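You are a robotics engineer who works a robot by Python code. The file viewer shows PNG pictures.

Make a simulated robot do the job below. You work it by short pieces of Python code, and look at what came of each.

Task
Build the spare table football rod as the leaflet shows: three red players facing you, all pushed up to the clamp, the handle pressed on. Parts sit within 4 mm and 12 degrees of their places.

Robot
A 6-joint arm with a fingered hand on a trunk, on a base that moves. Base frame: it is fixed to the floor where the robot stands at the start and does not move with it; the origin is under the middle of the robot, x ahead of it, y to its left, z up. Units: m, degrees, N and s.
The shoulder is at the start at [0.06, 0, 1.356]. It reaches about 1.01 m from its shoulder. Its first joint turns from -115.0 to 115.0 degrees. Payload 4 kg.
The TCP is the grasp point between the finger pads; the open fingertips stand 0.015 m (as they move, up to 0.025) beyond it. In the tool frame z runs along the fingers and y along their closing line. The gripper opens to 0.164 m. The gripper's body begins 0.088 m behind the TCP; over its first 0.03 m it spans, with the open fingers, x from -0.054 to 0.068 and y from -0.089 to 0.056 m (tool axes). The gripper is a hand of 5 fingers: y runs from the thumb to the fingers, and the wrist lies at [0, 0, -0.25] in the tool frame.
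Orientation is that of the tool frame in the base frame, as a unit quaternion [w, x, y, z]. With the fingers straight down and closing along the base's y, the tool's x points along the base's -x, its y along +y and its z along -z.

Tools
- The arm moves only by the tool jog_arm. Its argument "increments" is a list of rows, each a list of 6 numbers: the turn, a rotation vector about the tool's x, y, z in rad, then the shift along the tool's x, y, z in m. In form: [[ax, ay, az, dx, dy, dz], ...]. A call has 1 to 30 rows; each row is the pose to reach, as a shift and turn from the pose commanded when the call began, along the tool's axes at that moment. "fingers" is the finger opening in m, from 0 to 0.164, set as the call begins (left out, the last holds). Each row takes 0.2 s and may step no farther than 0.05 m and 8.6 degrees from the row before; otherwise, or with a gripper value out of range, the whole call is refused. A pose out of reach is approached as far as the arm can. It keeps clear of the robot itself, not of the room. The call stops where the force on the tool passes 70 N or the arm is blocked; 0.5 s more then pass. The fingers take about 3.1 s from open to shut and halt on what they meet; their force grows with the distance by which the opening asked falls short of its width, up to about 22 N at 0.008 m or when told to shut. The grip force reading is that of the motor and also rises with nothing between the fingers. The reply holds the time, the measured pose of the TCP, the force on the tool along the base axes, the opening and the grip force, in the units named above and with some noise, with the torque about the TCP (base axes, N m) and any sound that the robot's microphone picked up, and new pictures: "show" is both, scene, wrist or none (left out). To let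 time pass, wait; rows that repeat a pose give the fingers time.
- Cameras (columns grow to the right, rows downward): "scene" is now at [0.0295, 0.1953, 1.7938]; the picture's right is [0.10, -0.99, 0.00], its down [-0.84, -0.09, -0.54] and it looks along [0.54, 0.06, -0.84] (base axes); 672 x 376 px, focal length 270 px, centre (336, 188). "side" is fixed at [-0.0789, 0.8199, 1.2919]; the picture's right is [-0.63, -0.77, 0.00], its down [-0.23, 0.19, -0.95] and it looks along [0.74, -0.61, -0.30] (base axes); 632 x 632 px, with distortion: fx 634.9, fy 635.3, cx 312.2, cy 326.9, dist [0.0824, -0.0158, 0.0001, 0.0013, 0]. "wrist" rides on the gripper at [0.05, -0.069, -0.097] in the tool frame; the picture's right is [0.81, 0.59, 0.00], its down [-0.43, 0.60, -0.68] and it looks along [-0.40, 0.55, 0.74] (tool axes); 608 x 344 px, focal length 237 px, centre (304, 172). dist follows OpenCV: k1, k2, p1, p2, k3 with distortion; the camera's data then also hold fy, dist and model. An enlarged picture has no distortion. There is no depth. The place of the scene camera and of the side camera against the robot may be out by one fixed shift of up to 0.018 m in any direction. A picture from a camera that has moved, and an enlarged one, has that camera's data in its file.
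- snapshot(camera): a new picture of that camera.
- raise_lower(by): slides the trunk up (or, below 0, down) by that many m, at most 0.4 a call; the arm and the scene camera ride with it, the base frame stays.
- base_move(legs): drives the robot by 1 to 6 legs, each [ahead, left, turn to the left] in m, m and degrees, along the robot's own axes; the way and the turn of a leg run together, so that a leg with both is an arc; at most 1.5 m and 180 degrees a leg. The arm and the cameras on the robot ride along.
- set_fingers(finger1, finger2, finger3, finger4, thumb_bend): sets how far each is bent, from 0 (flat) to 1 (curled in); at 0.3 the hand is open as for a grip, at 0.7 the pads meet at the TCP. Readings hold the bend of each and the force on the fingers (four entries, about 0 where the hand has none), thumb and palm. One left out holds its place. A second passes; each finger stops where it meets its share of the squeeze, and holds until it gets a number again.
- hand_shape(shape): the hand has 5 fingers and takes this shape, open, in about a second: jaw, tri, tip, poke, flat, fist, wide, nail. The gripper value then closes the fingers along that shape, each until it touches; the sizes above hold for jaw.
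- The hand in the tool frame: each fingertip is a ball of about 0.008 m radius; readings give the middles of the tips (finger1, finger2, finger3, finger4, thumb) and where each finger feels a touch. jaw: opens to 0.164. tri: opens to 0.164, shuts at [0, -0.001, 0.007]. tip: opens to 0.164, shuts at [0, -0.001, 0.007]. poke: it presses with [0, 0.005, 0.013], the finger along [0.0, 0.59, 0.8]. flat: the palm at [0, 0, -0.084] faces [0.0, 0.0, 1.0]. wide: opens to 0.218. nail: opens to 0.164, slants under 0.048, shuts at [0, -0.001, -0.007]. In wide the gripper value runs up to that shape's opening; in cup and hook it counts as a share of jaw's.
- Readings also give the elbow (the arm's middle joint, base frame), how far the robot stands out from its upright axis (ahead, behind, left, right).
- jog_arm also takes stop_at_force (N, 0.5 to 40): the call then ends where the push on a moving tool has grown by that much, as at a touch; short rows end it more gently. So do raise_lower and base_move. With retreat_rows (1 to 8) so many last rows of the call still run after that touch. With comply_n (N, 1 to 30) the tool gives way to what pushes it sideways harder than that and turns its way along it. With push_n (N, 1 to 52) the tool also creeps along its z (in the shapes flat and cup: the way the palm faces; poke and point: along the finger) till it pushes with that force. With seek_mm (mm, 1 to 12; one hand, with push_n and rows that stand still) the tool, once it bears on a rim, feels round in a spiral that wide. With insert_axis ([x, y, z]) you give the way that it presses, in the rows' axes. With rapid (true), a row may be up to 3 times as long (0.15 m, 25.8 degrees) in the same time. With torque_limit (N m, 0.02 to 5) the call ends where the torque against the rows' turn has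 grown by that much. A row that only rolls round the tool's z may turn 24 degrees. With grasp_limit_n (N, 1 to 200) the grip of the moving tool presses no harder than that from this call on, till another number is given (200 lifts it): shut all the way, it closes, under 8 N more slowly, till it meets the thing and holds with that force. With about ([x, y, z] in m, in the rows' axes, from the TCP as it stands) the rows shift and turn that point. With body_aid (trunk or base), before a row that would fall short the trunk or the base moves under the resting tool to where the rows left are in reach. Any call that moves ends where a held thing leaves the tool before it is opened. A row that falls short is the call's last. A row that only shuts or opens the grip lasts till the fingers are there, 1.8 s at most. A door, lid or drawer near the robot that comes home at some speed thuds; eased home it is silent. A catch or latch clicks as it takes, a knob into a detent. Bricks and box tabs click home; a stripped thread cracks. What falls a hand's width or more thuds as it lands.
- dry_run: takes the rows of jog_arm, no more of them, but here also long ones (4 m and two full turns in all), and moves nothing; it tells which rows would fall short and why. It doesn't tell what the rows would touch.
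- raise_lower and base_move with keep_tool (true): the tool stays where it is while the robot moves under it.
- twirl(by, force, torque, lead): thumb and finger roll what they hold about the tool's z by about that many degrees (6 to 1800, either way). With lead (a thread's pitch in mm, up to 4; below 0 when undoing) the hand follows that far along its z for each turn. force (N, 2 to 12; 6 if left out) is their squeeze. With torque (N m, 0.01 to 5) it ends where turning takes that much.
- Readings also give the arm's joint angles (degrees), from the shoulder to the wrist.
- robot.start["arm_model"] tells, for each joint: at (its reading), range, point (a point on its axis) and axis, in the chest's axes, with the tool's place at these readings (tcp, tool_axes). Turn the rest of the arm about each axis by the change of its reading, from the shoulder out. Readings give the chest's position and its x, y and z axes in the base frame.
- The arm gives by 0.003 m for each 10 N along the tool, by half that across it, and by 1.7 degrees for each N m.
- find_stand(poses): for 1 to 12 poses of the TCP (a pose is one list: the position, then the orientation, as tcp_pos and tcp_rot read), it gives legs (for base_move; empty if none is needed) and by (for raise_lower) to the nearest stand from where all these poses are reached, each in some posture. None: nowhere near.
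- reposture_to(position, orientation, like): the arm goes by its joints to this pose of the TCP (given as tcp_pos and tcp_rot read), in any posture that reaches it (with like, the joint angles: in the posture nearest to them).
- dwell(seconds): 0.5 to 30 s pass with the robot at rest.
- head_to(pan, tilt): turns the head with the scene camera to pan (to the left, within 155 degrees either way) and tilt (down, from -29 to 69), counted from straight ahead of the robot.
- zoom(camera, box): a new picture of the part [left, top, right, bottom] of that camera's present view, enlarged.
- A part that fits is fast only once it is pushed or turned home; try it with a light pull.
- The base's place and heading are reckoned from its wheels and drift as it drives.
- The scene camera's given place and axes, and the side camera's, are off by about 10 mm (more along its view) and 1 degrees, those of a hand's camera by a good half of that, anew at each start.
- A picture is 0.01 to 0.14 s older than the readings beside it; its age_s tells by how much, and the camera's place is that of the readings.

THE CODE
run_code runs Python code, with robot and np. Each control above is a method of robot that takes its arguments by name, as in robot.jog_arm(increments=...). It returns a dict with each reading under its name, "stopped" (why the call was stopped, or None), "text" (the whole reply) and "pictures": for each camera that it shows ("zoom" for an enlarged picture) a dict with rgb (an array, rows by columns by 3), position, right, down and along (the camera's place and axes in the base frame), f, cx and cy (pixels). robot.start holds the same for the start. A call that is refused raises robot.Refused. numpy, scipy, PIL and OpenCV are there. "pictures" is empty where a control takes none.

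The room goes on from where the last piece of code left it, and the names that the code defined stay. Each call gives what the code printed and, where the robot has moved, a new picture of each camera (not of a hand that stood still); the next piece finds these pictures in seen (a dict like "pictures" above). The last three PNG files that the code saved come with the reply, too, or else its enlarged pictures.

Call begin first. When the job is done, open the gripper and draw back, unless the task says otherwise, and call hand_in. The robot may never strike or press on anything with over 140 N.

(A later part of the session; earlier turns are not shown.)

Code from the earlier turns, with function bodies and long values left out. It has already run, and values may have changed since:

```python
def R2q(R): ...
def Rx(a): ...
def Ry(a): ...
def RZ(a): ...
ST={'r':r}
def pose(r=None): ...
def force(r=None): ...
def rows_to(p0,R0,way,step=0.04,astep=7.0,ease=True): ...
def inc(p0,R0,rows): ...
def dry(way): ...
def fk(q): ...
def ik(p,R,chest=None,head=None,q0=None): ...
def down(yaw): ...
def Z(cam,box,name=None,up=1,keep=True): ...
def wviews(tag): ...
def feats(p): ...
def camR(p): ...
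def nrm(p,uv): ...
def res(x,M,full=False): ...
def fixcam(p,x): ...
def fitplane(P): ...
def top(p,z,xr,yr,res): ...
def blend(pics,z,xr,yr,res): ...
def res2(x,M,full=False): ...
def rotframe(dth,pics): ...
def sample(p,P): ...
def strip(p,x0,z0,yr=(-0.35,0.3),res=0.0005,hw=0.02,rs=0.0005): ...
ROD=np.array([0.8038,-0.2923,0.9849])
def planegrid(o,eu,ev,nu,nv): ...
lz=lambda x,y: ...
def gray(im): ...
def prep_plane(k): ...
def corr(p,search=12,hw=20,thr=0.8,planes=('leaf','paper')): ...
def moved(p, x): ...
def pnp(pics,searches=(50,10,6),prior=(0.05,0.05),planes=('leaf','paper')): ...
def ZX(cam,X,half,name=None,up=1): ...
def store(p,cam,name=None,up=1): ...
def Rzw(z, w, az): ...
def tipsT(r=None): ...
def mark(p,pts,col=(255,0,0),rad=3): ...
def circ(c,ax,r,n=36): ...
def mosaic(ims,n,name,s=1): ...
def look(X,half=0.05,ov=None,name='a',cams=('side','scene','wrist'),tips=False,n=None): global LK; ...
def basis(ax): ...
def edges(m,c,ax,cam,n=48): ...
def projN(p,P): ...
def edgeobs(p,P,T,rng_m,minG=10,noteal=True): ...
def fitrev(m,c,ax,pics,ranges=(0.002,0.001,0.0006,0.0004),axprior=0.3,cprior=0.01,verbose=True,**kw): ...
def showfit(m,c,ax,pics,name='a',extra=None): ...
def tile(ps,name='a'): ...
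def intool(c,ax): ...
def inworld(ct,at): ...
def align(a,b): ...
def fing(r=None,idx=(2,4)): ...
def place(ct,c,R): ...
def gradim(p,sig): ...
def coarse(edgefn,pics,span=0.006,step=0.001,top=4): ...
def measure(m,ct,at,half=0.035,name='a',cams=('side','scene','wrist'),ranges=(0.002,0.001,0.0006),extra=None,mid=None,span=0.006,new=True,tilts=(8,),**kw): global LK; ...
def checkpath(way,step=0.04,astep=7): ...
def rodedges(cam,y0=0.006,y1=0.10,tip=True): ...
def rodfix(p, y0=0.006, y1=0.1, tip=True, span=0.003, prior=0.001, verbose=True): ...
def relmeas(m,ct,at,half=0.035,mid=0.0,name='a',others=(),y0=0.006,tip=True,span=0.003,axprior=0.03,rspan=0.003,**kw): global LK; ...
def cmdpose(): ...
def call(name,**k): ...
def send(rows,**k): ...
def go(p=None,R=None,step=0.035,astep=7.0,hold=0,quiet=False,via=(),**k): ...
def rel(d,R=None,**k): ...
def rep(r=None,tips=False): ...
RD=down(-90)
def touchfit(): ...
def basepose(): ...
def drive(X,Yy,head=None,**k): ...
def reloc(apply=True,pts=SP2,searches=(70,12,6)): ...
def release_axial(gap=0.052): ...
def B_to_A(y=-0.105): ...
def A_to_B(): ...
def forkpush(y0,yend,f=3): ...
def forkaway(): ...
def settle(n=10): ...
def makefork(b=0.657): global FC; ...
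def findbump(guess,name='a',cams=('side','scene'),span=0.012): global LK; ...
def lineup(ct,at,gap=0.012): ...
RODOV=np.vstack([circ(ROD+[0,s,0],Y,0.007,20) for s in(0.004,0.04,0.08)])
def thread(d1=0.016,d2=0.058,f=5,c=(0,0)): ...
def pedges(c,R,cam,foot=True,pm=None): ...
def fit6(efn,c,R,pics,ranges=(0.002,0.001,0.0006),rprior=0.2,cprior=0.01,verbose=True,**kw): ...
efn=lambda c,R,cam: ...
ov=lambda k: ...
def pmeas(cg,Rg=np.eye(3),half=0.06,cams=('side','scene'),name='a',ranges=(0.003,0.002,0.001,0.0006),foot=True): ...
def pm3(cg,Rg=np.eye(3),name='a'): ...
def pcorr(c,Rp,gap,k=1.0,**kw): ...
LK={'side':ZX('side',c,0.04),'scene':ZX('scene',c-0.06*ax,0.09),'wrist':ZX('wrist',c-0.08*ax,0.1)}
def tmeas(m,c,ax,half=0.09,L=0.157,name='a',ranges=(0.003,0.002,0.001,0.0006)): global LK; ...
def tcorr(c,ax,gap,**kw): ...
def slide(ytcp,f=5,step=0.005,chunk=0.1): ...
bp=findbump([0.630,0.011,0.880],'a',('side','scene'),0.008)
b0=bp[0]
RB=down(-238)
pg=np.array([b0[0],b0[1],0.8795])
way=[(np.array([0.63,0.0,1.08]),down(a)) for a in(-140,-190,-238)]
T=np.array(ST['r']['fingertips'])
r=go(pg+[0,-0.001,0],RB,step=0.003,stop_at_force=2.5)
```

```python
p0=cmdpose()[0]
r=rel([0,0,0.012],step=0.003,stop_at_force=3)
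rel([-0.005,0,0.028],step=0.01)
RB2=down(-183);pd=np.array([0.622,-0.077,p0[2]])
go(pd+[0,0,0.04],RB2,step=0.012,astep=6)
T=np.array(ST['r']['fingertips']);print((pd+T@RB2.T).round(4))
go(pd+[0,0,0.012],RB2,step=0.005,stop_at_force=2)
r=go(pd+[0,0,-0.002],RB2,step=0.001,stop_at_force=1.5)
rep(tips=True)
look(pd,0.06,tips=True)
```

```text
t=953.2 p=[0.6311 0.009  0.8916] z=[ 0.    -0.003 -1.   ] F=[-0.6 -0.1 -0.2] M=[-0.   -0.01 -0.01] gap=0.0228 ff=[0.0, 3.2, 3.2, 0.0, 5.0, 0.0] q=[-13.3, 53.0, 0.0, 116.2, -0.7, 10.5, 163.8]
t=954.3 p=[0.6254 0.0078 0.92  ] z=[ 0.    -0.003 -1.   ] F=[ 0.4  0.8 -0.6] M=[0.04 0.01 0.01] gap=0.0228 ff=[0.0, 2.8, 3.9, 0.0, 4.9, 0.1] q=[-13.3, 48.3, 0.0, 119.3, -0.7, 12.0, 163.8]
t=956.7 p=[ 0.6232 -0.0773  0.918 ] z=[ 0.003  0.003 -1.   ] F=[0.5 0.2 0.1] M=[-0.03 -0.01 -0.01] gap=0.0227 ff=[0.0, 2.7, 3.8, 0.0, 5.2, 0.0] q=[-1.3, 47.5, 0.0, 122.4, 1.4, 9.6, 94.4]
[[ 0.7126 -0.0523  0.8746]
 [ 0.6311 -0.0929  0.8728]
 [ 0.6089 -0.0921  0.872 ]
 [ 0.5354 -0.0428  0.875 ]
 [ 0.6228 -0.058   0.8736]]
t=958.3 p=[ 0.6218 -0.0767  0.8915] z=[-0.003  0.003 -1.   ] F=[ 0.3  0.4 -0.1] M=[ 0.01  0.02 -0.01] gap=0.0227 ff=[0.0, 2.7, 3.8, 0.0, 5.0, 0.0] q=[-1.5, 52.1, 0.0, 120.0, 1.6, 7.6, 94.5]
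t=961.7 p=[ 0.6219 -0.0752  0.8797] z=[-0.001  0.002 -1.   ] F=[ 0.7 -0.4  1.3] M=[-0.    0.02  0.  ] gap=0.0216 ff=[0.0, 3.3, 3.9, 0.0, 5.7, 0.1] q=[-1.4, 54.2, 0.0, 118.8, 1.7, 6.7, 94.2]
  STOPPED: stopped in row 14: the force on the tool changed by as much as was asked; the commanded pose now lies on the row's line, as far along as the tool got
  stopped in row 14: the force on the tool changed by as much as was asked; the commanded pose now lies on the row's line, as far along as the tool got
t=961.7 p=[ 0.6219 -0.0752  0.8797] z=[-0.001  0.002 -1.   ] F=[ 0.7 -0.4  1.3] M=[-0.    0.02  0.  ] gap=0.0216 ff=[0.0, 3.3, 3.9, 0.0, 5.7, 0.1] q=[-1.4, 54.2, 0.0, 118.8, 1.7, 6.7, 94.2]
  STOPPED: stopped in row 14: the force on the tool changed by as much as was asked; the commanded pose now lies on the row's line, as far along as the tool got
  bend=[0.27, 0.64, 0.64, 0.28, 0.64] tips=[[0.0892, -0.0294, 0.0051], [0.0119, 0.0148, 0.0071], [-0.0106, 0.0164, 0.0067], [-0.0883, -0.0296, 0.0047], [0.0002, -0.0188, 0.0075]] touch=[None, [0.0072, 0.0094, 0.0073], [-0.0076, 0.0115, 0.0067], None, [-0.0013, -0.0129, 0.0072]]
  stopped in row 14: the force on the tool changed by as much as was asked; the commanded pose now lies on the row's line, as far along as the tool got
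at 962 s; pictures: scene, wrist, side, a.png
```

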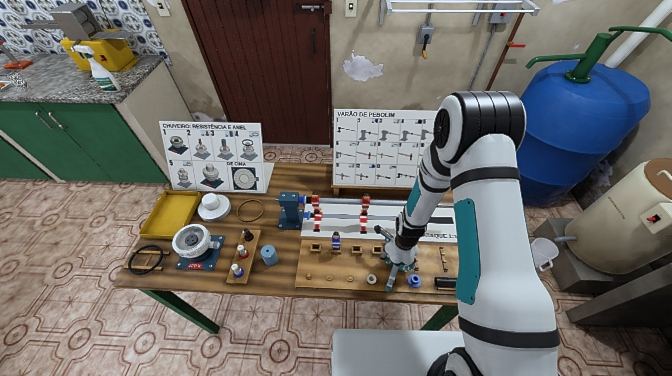

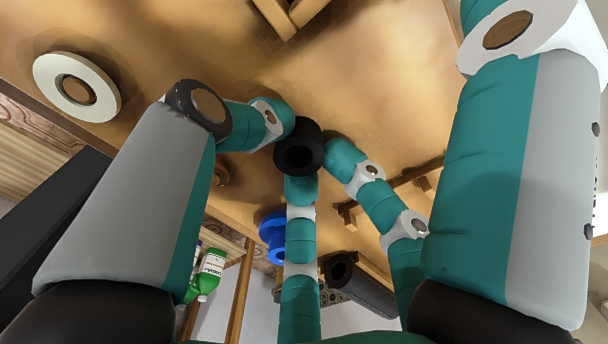

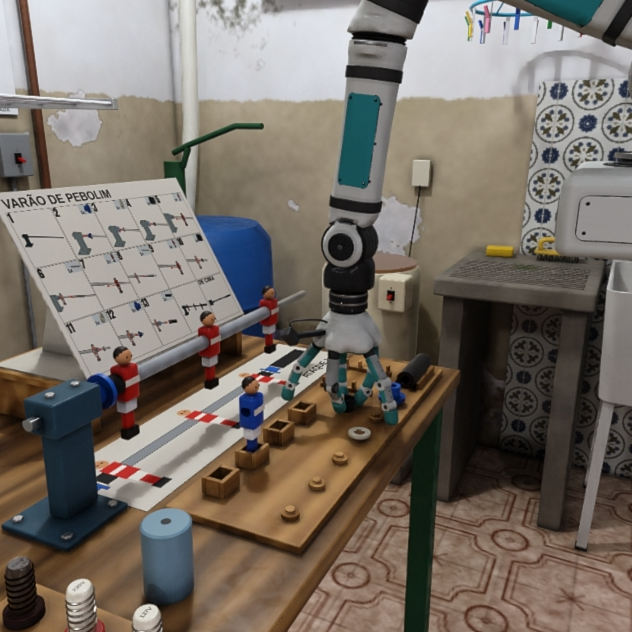

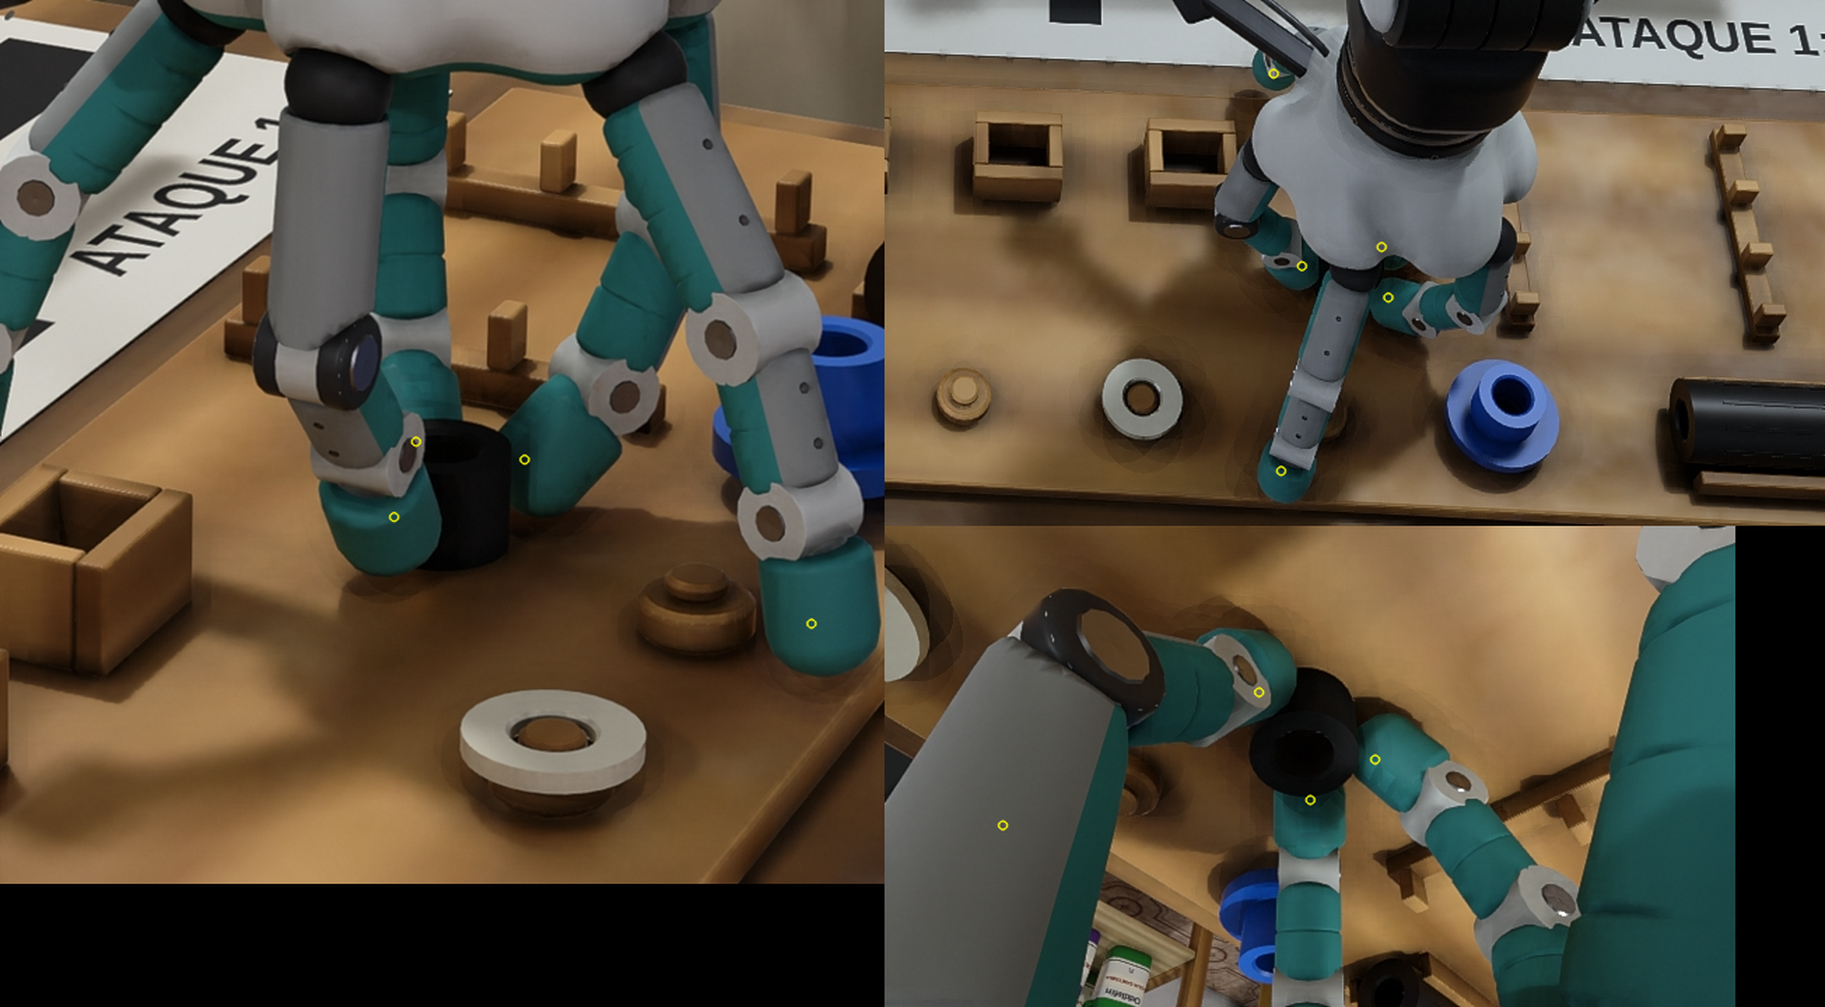

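```python
go(hold=2,fingers=0.044);settle()
r=rel([0,0,0.03],step=0.004,stop_at_force=3)
rel([0,0,0.07],step=0.02)
R54=down(-54)
go([0.62,-0.16,1.0],R54,via=[(np.array([0.62,-0.1,0.99]),down(-120))],astep=8)
call('hand_shape',shape='jaw');settle()
go(hold=2,fingers=0.046);settle();rep(tips=True)
bp=findbump([0.622,-0.076,0.880],'a',('side','scene'),0.008)
T=np.array(ST['r']['fingertips']);print((np.r_[bp[0][:2],0.8795]+T@R54.T).round(4))
```

```text
t=963.4 p=[ 0.6219 -0.0752  0.8794] z=[-0.001  0.002 -1.   ] F=[ 0.3 -1.5  0.1] M=[0.   0.01 0.02] gap=0.0422 ff=[0.0, 0.1, 0.1, 0.1, 0.0, 0.0] q=[-1.4, 54.2, 0.0, 118.7, 1.8, 6.7, 94.1] meanF=[ 0.21 -0.02  0.5 ]
t=966.6 p=[ 0.6231 -0.0774  0.9086] z=[-0.001  0.002 -1.   ] F=[-0.6 -0.3  0.6] M=[0.01 0.04 0.03] gap=0.0422 ff=[0.1, 0.0, 0.0, 0.1, 0.1, 0.1] q=[-1.3, 49.2, 0.0, 121.4, 1.4, 9.0, 94.5]
t=967.8 p=[ 0.6209 -0.0755  0.9781] z=[ 0.     0.002 -1.   ] F=[ 0.7  0.  -0.5] M=[-0.01  0.    0.01] gap=0.0422 ff=[0.1, 0.0, 0.1, 0.0, 0.2, 0.0] q=[-1.5, 37.6, 0.0, 126.3, 0.8, 15.8, 95.3]
t=971.6 p=[ 0.6199 -0.1612  1.    ] z=[ 0.003  0.    -1.   ] F=[ 0.2  0.2 -0.7] M=[ 0.    0.   -0.03] gap=0.0422 ff=[0.0, 0.0, 0.0, 0.0, 0.1, 0.0] q=[10.7, 34.3, 0.0, 126.9, 0.3, 18.4, -45.2]
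t=976.8 p=[ 0.6199 -0.1608  1.    ] z=[ 0.003 -0.003 -1.   ] F=[-0.1 -0.2  0.2] M=[-0.01  0.    0.  ] gap=0.0441 ff=[0.0, 0.0, 0.0, 0.0, 0.0, 0.0] q=[10.6, 34.3, 0.0, 126.9, 0.2, 18.3, -44.8] meanF=[-0.11  0.14 -0.03]
t=978.0 p=[ 0.6199 -0.1608  1.    ] z=[ 0.003 -0.003 -1.   ] F=[-0.3  0.   0.7] M=[ 0.04 -0.01 -0.01] gap=0.0441 ff=[0.0, 0.1, 0.1, 0.0, 0.0, 0.0] q=[10.6, 34.3, 0.0, 126.9, 0.2, 18.3, -44.8]
  bend=[0.59, 0.59, 0.59, 0.59, 0.59] tips=[[0.0288, -0.0086, 0.0067], [0.0184, 0.0242, 0.0071], [-0.018, 0.0253, 0.0077], [-0.0303, -0.0101, 0.0067], [-0.0005, -0.0313, 0.0077]] touch=None meanF=[0.05 0.04 0.18]
fit [ 0.6217 -0.0757  0.8794] [ 0.0014 -0.0044  1.    ] n [141, 141] med 0.1
[[ 0.5978 -0.0575  0.8728]
 [ 0.6304 -0.0466  0.8724]
 [ 0.6527 -0.0754  0.8718]
 [ 0.6313 -0.1062  0.8728]
 [ 0.5966 -0.0945  0.8718]]
at 978 s; pictures: scene, wrist, side, a.png
```

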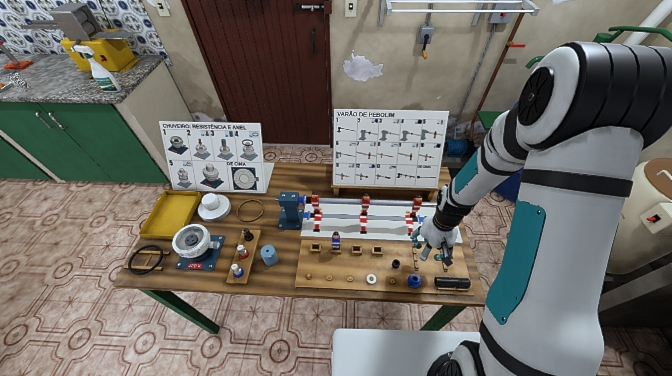

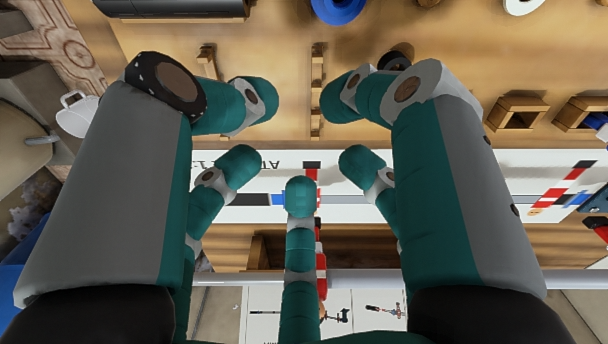

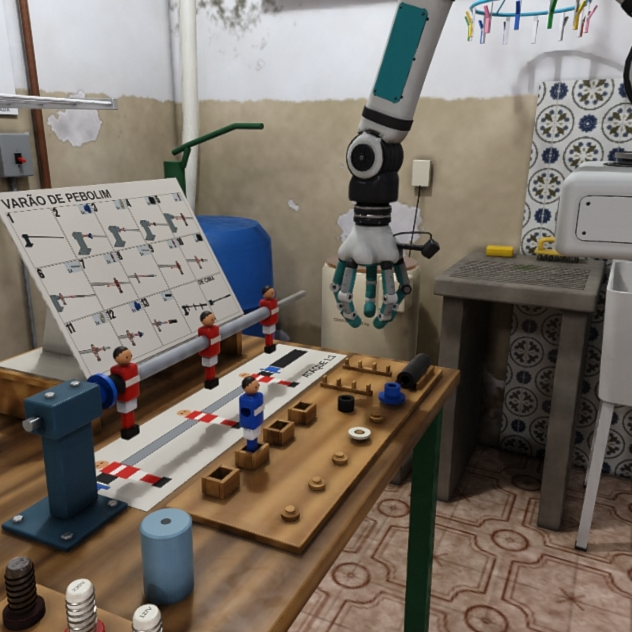

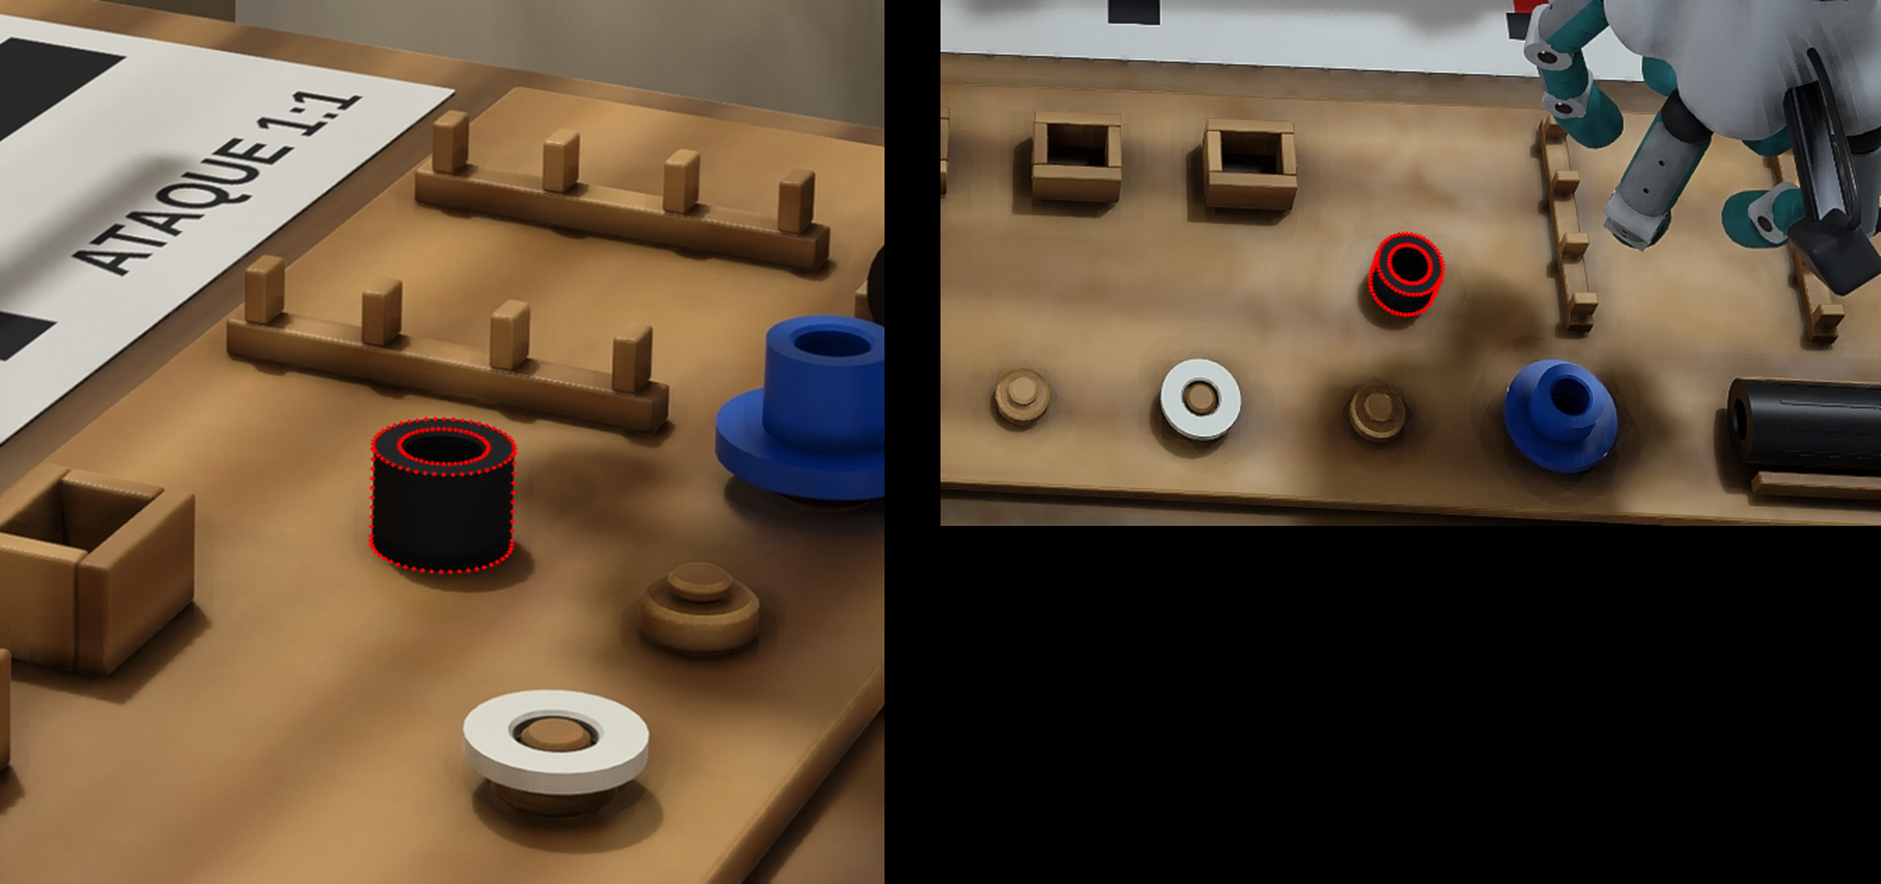

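```python
pg=np.r_[bp[0][:2],0.8797]
go(pg+[0,0,0.07],R54,step=0.025)
go(pg+[0,0,0.03],R54,step=0.015)
r=go(pg,R54,step=0.003,stop_at_force=2.5)
if not r['stopped']:
    go(hold=2,fingers=0.0,grasp_limit_n=8);settle();rep(tips=True);touchfit()
    r=rel([0,0,0.015],step=0.003,stop_at_force=3)
    rel([0,0,0.05],step=0.015);rep(tips=True);tf=touchfit()
    ctB=np.array([tf[0],tf[1],0.020]);atB=np.array([0,0,1.])
    ctB,atB=measure('bump',ctB,atB,half=0.04,span=0.003,tilts=(4,),minG=6)
```

```text
t=979.3 p=[ 0.6219 -0.075   0.9495] z=[ 0.002 -0.004 -1.   ] F=[0.4 0.1 0.1] M=[-0.04  0.01  0.02] gap=0.0441 ff=[0.0, 0.1, 0.0, 0.0, 0.0, 0.1] q=[-1.7, 42.4, 0.0, 124.6, -0.6, 12.6, -31.8]
t=980.3 p=[ 0.6211 -0.0782  0.909 ] z=[ 0.    -0.003 -1.   ] F=[-1.3  0.1  0.2] M=[0.01 0.02 0.  ] gap=0.0441 ff=[0.1, 0.0, 0.0, 0.0, 0.1, 0.0] q=[-1.5, 49.0, 0.0, 121.7, -0.2, 8.9, -32.4]
t=982.7 p=[ 0.6229 -0.0756  0.8789] z=[ 0.  0. -1.] F=[-0.2 -0.5 -0.2] M=[ 0.02 -0.03  0.02] gap=0.0441 ff=[0.1, 0.0, 0.0, 0.0, 0.1, 0.0] q=[-1.7, 54.1, 0.0, 118.9, -0.7, 6.7, -32.2]
t=984.1 p=[ 0.623  -0.0756  0.879 ] z=[ 0.001  0.002 -1.   ] F=[-0.5  0.4  0. ] M=[0.   0.01 0.01] gap=0.0198 ff=[7.5, 6.0, 7.6, 6.3, 7.0, 0.1] q=[-1.7, 54.0, 0.0, 118.9, -0.7, 6.7, -32.2] meanF=[-0.24  0.09  0.  ]
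t=985.3 p=[ 0.6229 -0.0756  0.879 ] z=[ 0.001  0.002 -1.   ] F=[-0.5  0.3 -0.5] M=[-0.02  0.03  0.  ] gap=0.0192 ff=[8.1, 6.8, 8.2, 6.9, 7.8, 0.0] q=[-1.7, 54.0, 0.0, 118.9, -0.7, 6.7, -32.2]
  bend=[0.65, 0.65, 0.64, 0.65, 0.65] tips=[[0.017, -0.0049, 0.0077], [0.0116, 0.0149, 0.007], [-0.0113, 0.0164, 0.0072], [-0.0181, -0.0058, 0.0066], [0.0001, -0.0168, 0.007]] touch=[[0.0116, -0.0029, 0.0069], [0.0079, 0.011, 0.0062], [-0.0078, 0.0112, 0.0072], [-0.0119, -0.004, 0.0071], [0.0002, -0.0122, 0.0069]] meanF=[-0.05 -0.02 -0.11]
touch centre [-0.0003  0.0009] z 0.0069 tilt deg [-1.5 -0.6] R 0.0128
t=987.0 p=[ 0.6227 -0.0754  0.8961] z=[ 0.001  0.002 -1.   ] F=[-0.  -0.5 -0.5] M=[-0.   -0.05 -0.01] gap=0.0192 ff=[8.0, 6.8, 8.0, 7.0, 7.8, 0.1] q=[-1.7, 51.5, 0.0, 120.3, -0.6, 7.9, -32.2]
t=988.3 p=[ 0.6218 -0.0763  0.9435] z=[ 0.001  0.002 -1.   ] F=[ 0.8 -0.4 -0.6] M=[-0.04 -0.    0.04] gap=0.0192 ff=[8.4, 6.9, 8.1, 7.5, 7.9, 0.0] q=[-1.7, 43.4, 0.0, 124.2, -0.4, 12.1, -32.4]
t=988.3 p=[ 0.6218 -0.0763  0.9435] z=[ 0.001  0.002 -1.   ] F=[ 0.8 -0.4 -0.6] M=[-0.04 -0.    0.04] gap=0.0192 ff=[8.4, 6.9, 8.1, 7.5, 7.9, 0.0] q=[-1.7, 43.4, 0.0, 124.2, -0.4, 12.1, -32.4]
  bend=[0.65, 0.65, 0.64, 0.65, 0.65] tips=[[0.017, -0.0049, 0.0077], [0.0116, 0.0149, 0.007], [-0.0113, 0.0164, 0.0072], [-0.0183, -0.0056, 0.0073], [0.0001, -0.0168, 0.007]] touch=[[0.0126, -0.0019, 0.0068], [0.0083, 0.0106, 0.0054], [-0.0084, 0.0104, 0.0071], [-0.012, -0.0036, 0.0075], [-0.0008, -0.0114, 0.0073]]
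touch centre [0.0001 0.001 ] z 0.0069 tilt deg [-2.8 -2.9] R 0.0127
fit [ 0.6187 -0.0734  0.9253] [-0.0502  0.0077 -0.9987] n [60, 32, 60] med 0.211
in tool [ 0.0042 -0.0008  0.0182] [ 0.0355 -0.0377  0.9987] moved mm [ 4.1 -1.8 -1.8] deg 3.0
at 988 s; pictures: scene, wrist, side, a.png
```

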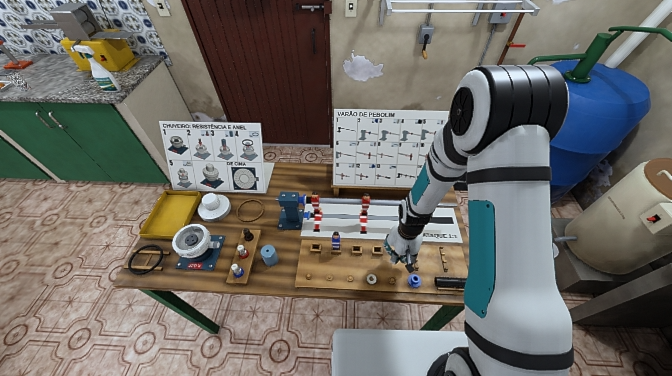

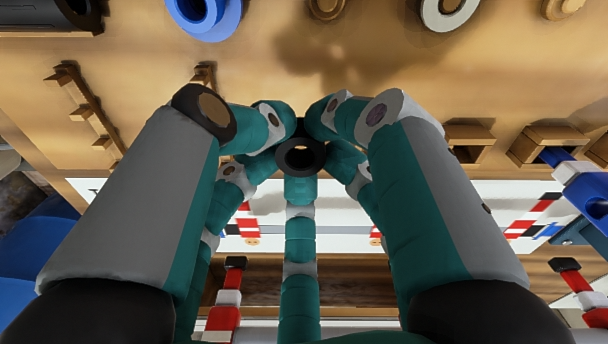

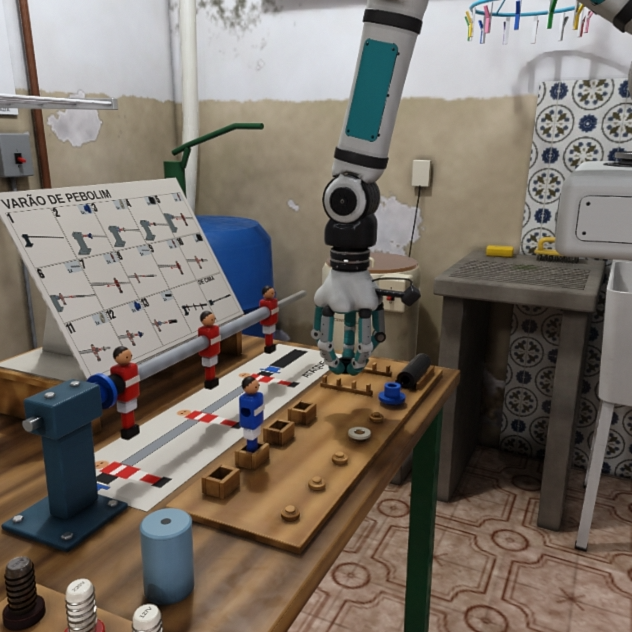

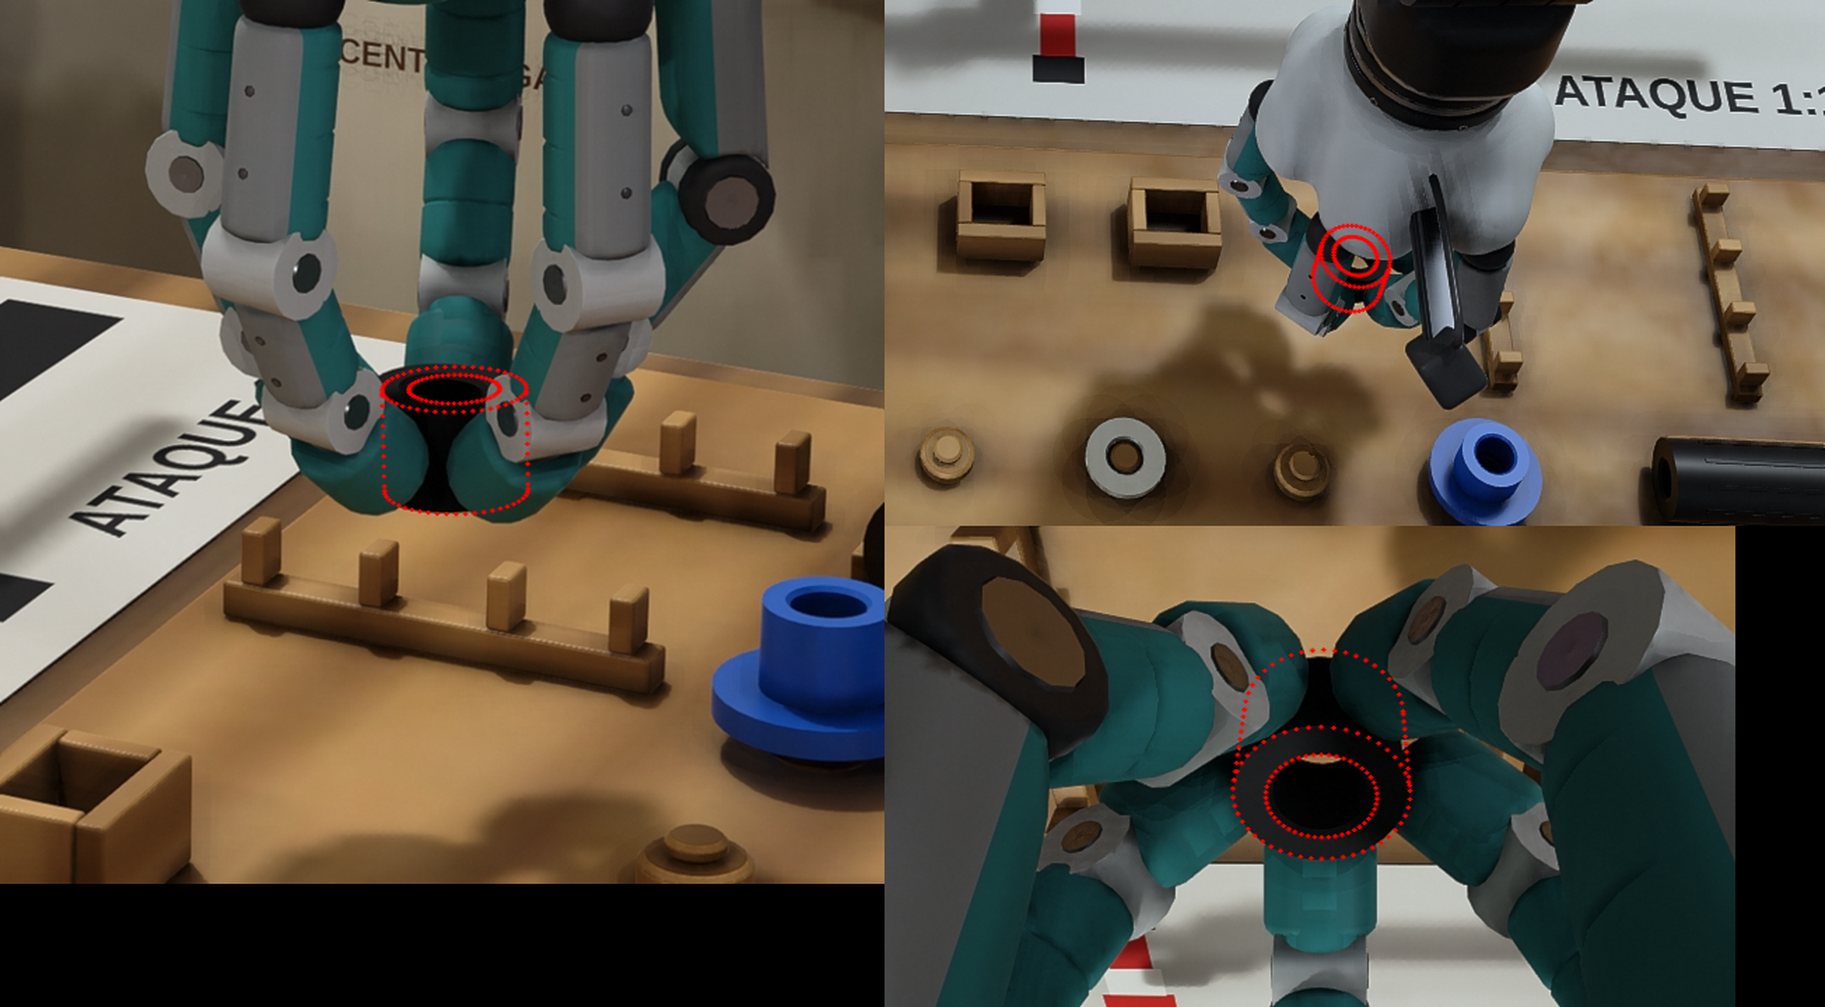

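```python
ctB=np.array([0.0,0.001,0.0198]);atB=np.array([0,0,1.])
rel([0,0,0.06],step=0.02)
A_to_B()
lineup(ctB,atB,0.012)
rep(tips=True);touchfit()
ct2,at2=measure('bump',ctB,atB,half=0.04,span=0.003,tilts=(4,),minG=6,cams=('side','scene'),extra=RODOV)
print((inworld(ct2,at2)[0]-ROD)*1000)
```

```text
t=989.6 p=[ 0.6233 -0.078   1.0038] z=[ 0.001  0.002 -1.   ] F=[-0.8  0.2  0. ] M=[ 0.01 -0.    0.01] gap=0.0192 ff=[8.4, 6.9, 8.0, 7.5, 7.9, 0.0] q=[-1.7, 33.5, 0.0, 127.3, -0.3, 18.8, -32.6]
t=992.3 p=[ 0.6183 -0.31    1.0992] z=[-0.002  0.001 -1.   ] F=[-0.3 -0.5  0.5] M=[ 0.02 -0.01  0.03] gap=0.0192 ff=[8.0, 6.6, 8.1, 7.4, 7.9, 0.0] q=[30.1, 24.1, 0.0, 120.6, 0.5, 35.1, -64.5]
t=999.9 p=[ 0.6159 -0.3122  1.0986] z=[ 0.001  0.002 -1.   ] F=[-0.3  0.9  0. ] M=[-0.01 -0.    0.02] gap=0.0192 ff=[7.5, 7.0, 8.8, 7.0, 8.1, 0.0] q=[-16.7, 22.8, 0.0, 123.0, 0.2, 34.0, -17.6]
base [ 0.1457 -0.4532  1.6789]
t=1006.5 p=[ 0.6173 -0.3077  1.0986] z=[ 0.001  0.002 -1.   ] F=[-0.2 -0.1 -0.2] M=[ 0.   -0.01  0.02] gap=0.0195 ff=[7.3, 6.9, 8.7, 6.4, 8.2, 0.0] q=[-46.7, 42.3, 0.0, 88.8, 0.1, 48.6, 12.6]
base [ 0.1615 -0.7566  1.4789]
t=1011.2 p=[ 0.7195 -0.3611  1.0612] z=[ 0.003  0.864 -0.503] F=[ 0.2 -0.1  0. ] M=[ 0.   -0.01 -0.04] gap=0.0195 ff=[7.3, 6.6, 8.7, 6.3, 7.9, 0.1] q=[-18.0, 53.9, 0.0, 98.7, 92.1, 54.5, -4.1]
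t=1015.9 p=[ 0.7198 -0.3618  1.0621] z=[ 0.005  0.868 -0.497] F=[-0.2 -0.   0.2] M=[ 0.02 -0.01  0.  ] gap=0.0192 ff=[7.2, 6.7, 8.3, 7.0, 8.4, 0.1] q=[-17.9, 22.4, 0.0, 101.0, 72.8, 58.8, 30.5]
reloc n 437 med mm 0.12 shift mm [ 1.2 -4.5] yaw -0.165
base [ 0.161  -0.7591  1.3135]
t=1018.5 p=[ 0.8033 -0.3464  0.9833] z=[0. 1. 0.] F=[ 0.2 -0.2  1.6] M=[-0.03  0.04 -0.02] gap=0.0192 ff=[7.7, 7.2, 8.7, 6.9, 8.2, 0.0] q=[-14.1, 51.7, 0.0, 85.3, 101.5, 79.7, 6.1]
t=1019.9 p=[ 0.802  -0.324   0.9844] z=[ 0.001  1.    -0.001] F=[-0.1  1.  -1. ] M=[-0.01 -0.02  0.01] gap=0.0203 ff=[7.5, 7.2, 8.1, 7.5, 8.4, 0.0] q=[-16.2, 52.4, 0.0, 83.8, 103.0, 78.0, 6.6]
t=1020.7 p=[ 0.8021 -0.3241  0.9844] z=[ 0.001  1.    -0.001] F=[ 0.3  1.2 -0.7] M=[0.02 0.01 0.  ] gap=0.0203 ff=[7.5, 7.1, 8.2, 7.5, 8.4, 0.0] q=[-16.2, 52.4, 0.0, 83.8, 103.0, 78.0, 6.6] meanF=[-0.02  0.17 -0.33]
t=1020.7 p=[ 0.8021 -0.3241  0.9844] z=[ 0.001  1.    -0.001] F=[ 0.3  1.2 -0.7] M=[0.02 0.01 0.  ] gap=0.0203 ff=[7.5, 7.1, 8.2, 7.5, 8.4, 0.0] q=[-16.2, 52.4, 0.0, 83.8, 103.0, 78.0, 6.6]
  bend=[0.65, 0.65, 0.65, 0.65, 0.65] tips=[[0.017, -0.0049, 0.0077], [0.011, 0.0148, 0.0059], [-0.0109, 0.0147, 0.0058], [-0.0167, -0.0051, 0.0071], [0.0003, -0.0173, 0.0058]] touch=[[0.0116, -0.003, 0.0067], [0.0072, 0.0113, 0.0063], [-0.0079, 0.0107, 0.0057], [-0.0122, -0.0031, 0.0066], [0.0002, -0.0124, 0.0058]] meanF=[-0.02  0.17 -0.33]
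touch centre [-0.0002  0.0006] z 0.0062 tilt deg [ 0.8 -0.3] R 0.0127
fit [ 0.8048 -0.3034  0.983 ] [-0.0082  0.9999  0.0085] n [52, 49] med 0.163
in tool [0.0014 0.0027 0.0207] [-0.0019 -0.0128  0.9999] moved mm [1.4 1.7 0.9] deg 0.7
[  0.9857 -11.0899  -1.8635]
at 1021 s; pictures: scene, wrist, side, a.png
```

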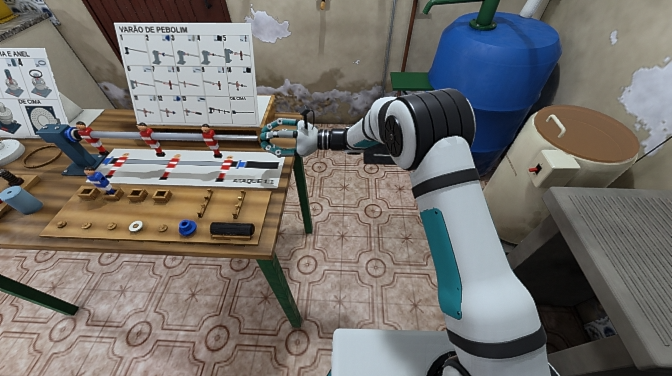

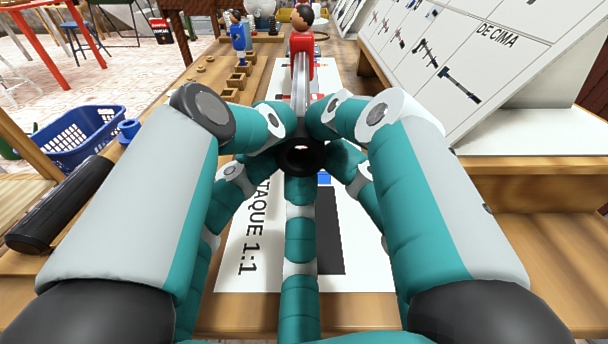

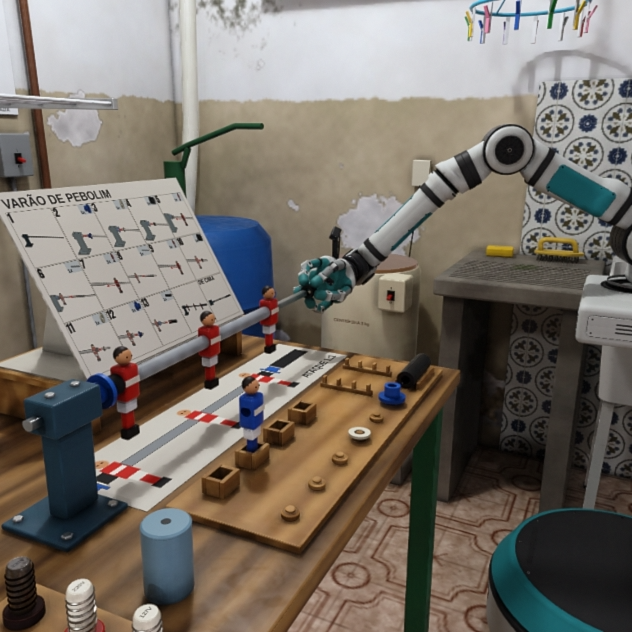

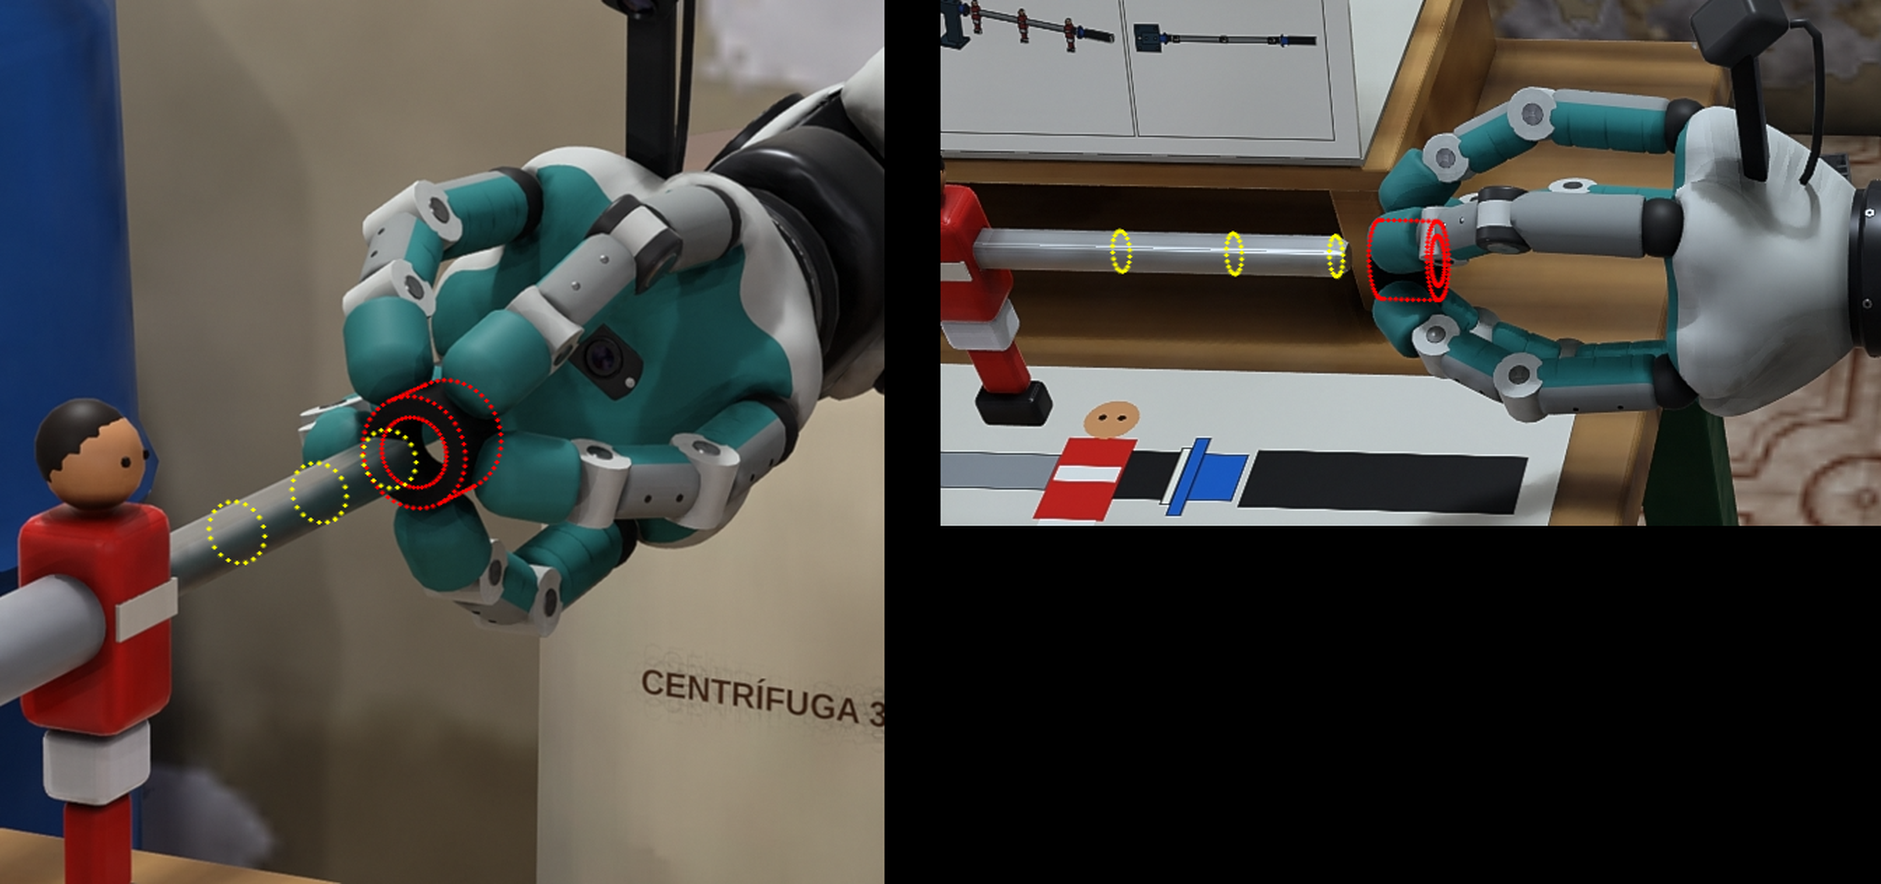

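```python
rel([0.0004,0.006,0.0012],step=0.002,stop_at_force=3);call('dwell',seconds=0.6);rep()
ct2,at2=measure('bump',ctB,atB,half=0.03,span=0.002,tilts=(3,),minG=6,cams=('side','scene','wrist'),extra=RODOV,axprior=0.05)
print((inworld(ct2,at2)[0]-ROD)*1000)
```

```text
t=1021.9 p=[ 0.8037 -0.3171  0.9858] z=[ 0.001  1.    -0.001] F=[0.2 0.2 0.2] M=[ 0.   -0.02  0.01] gap=0.0202 ff=[7.6, 7.1, 8.0, 7.8, 8.1, 0.0] q=[-16.6, 52.6, 0.0, 83.2, 103.2, 77.6, 7.0]
t=1022.5 p=[ 0.8035 -0.3173  0.9858] z=[ 0.001  1.    -0.001] F=[ 0.5  0.3 -0.3] M=[ 0.01 -0.02  0.  ] gap=0.0204 ff=[8.0, 7.2, 7.9, 7.4, 8.2, 0.0] q=[-16.6, 52.5, 0.0, 83.3, 103.2, 77.6, 6.9] meanF=[ 0.15  0.07 -0.01]
fit [ 0.8055 -0.2986  0.9842] [0.0096 0.9999 0.0064] n [47, 59, 54] med 0.107
in tool [0.0007 0.0024 0.0187] [ 0.0114 -0.0008  0.9999] moved mm [ 0.7  1.4 -1.1] deg 0.7
[ 1.6896 -6.3151 -0.6605]
at 1022 s; pictures: scene, wrist, side, a.png
```

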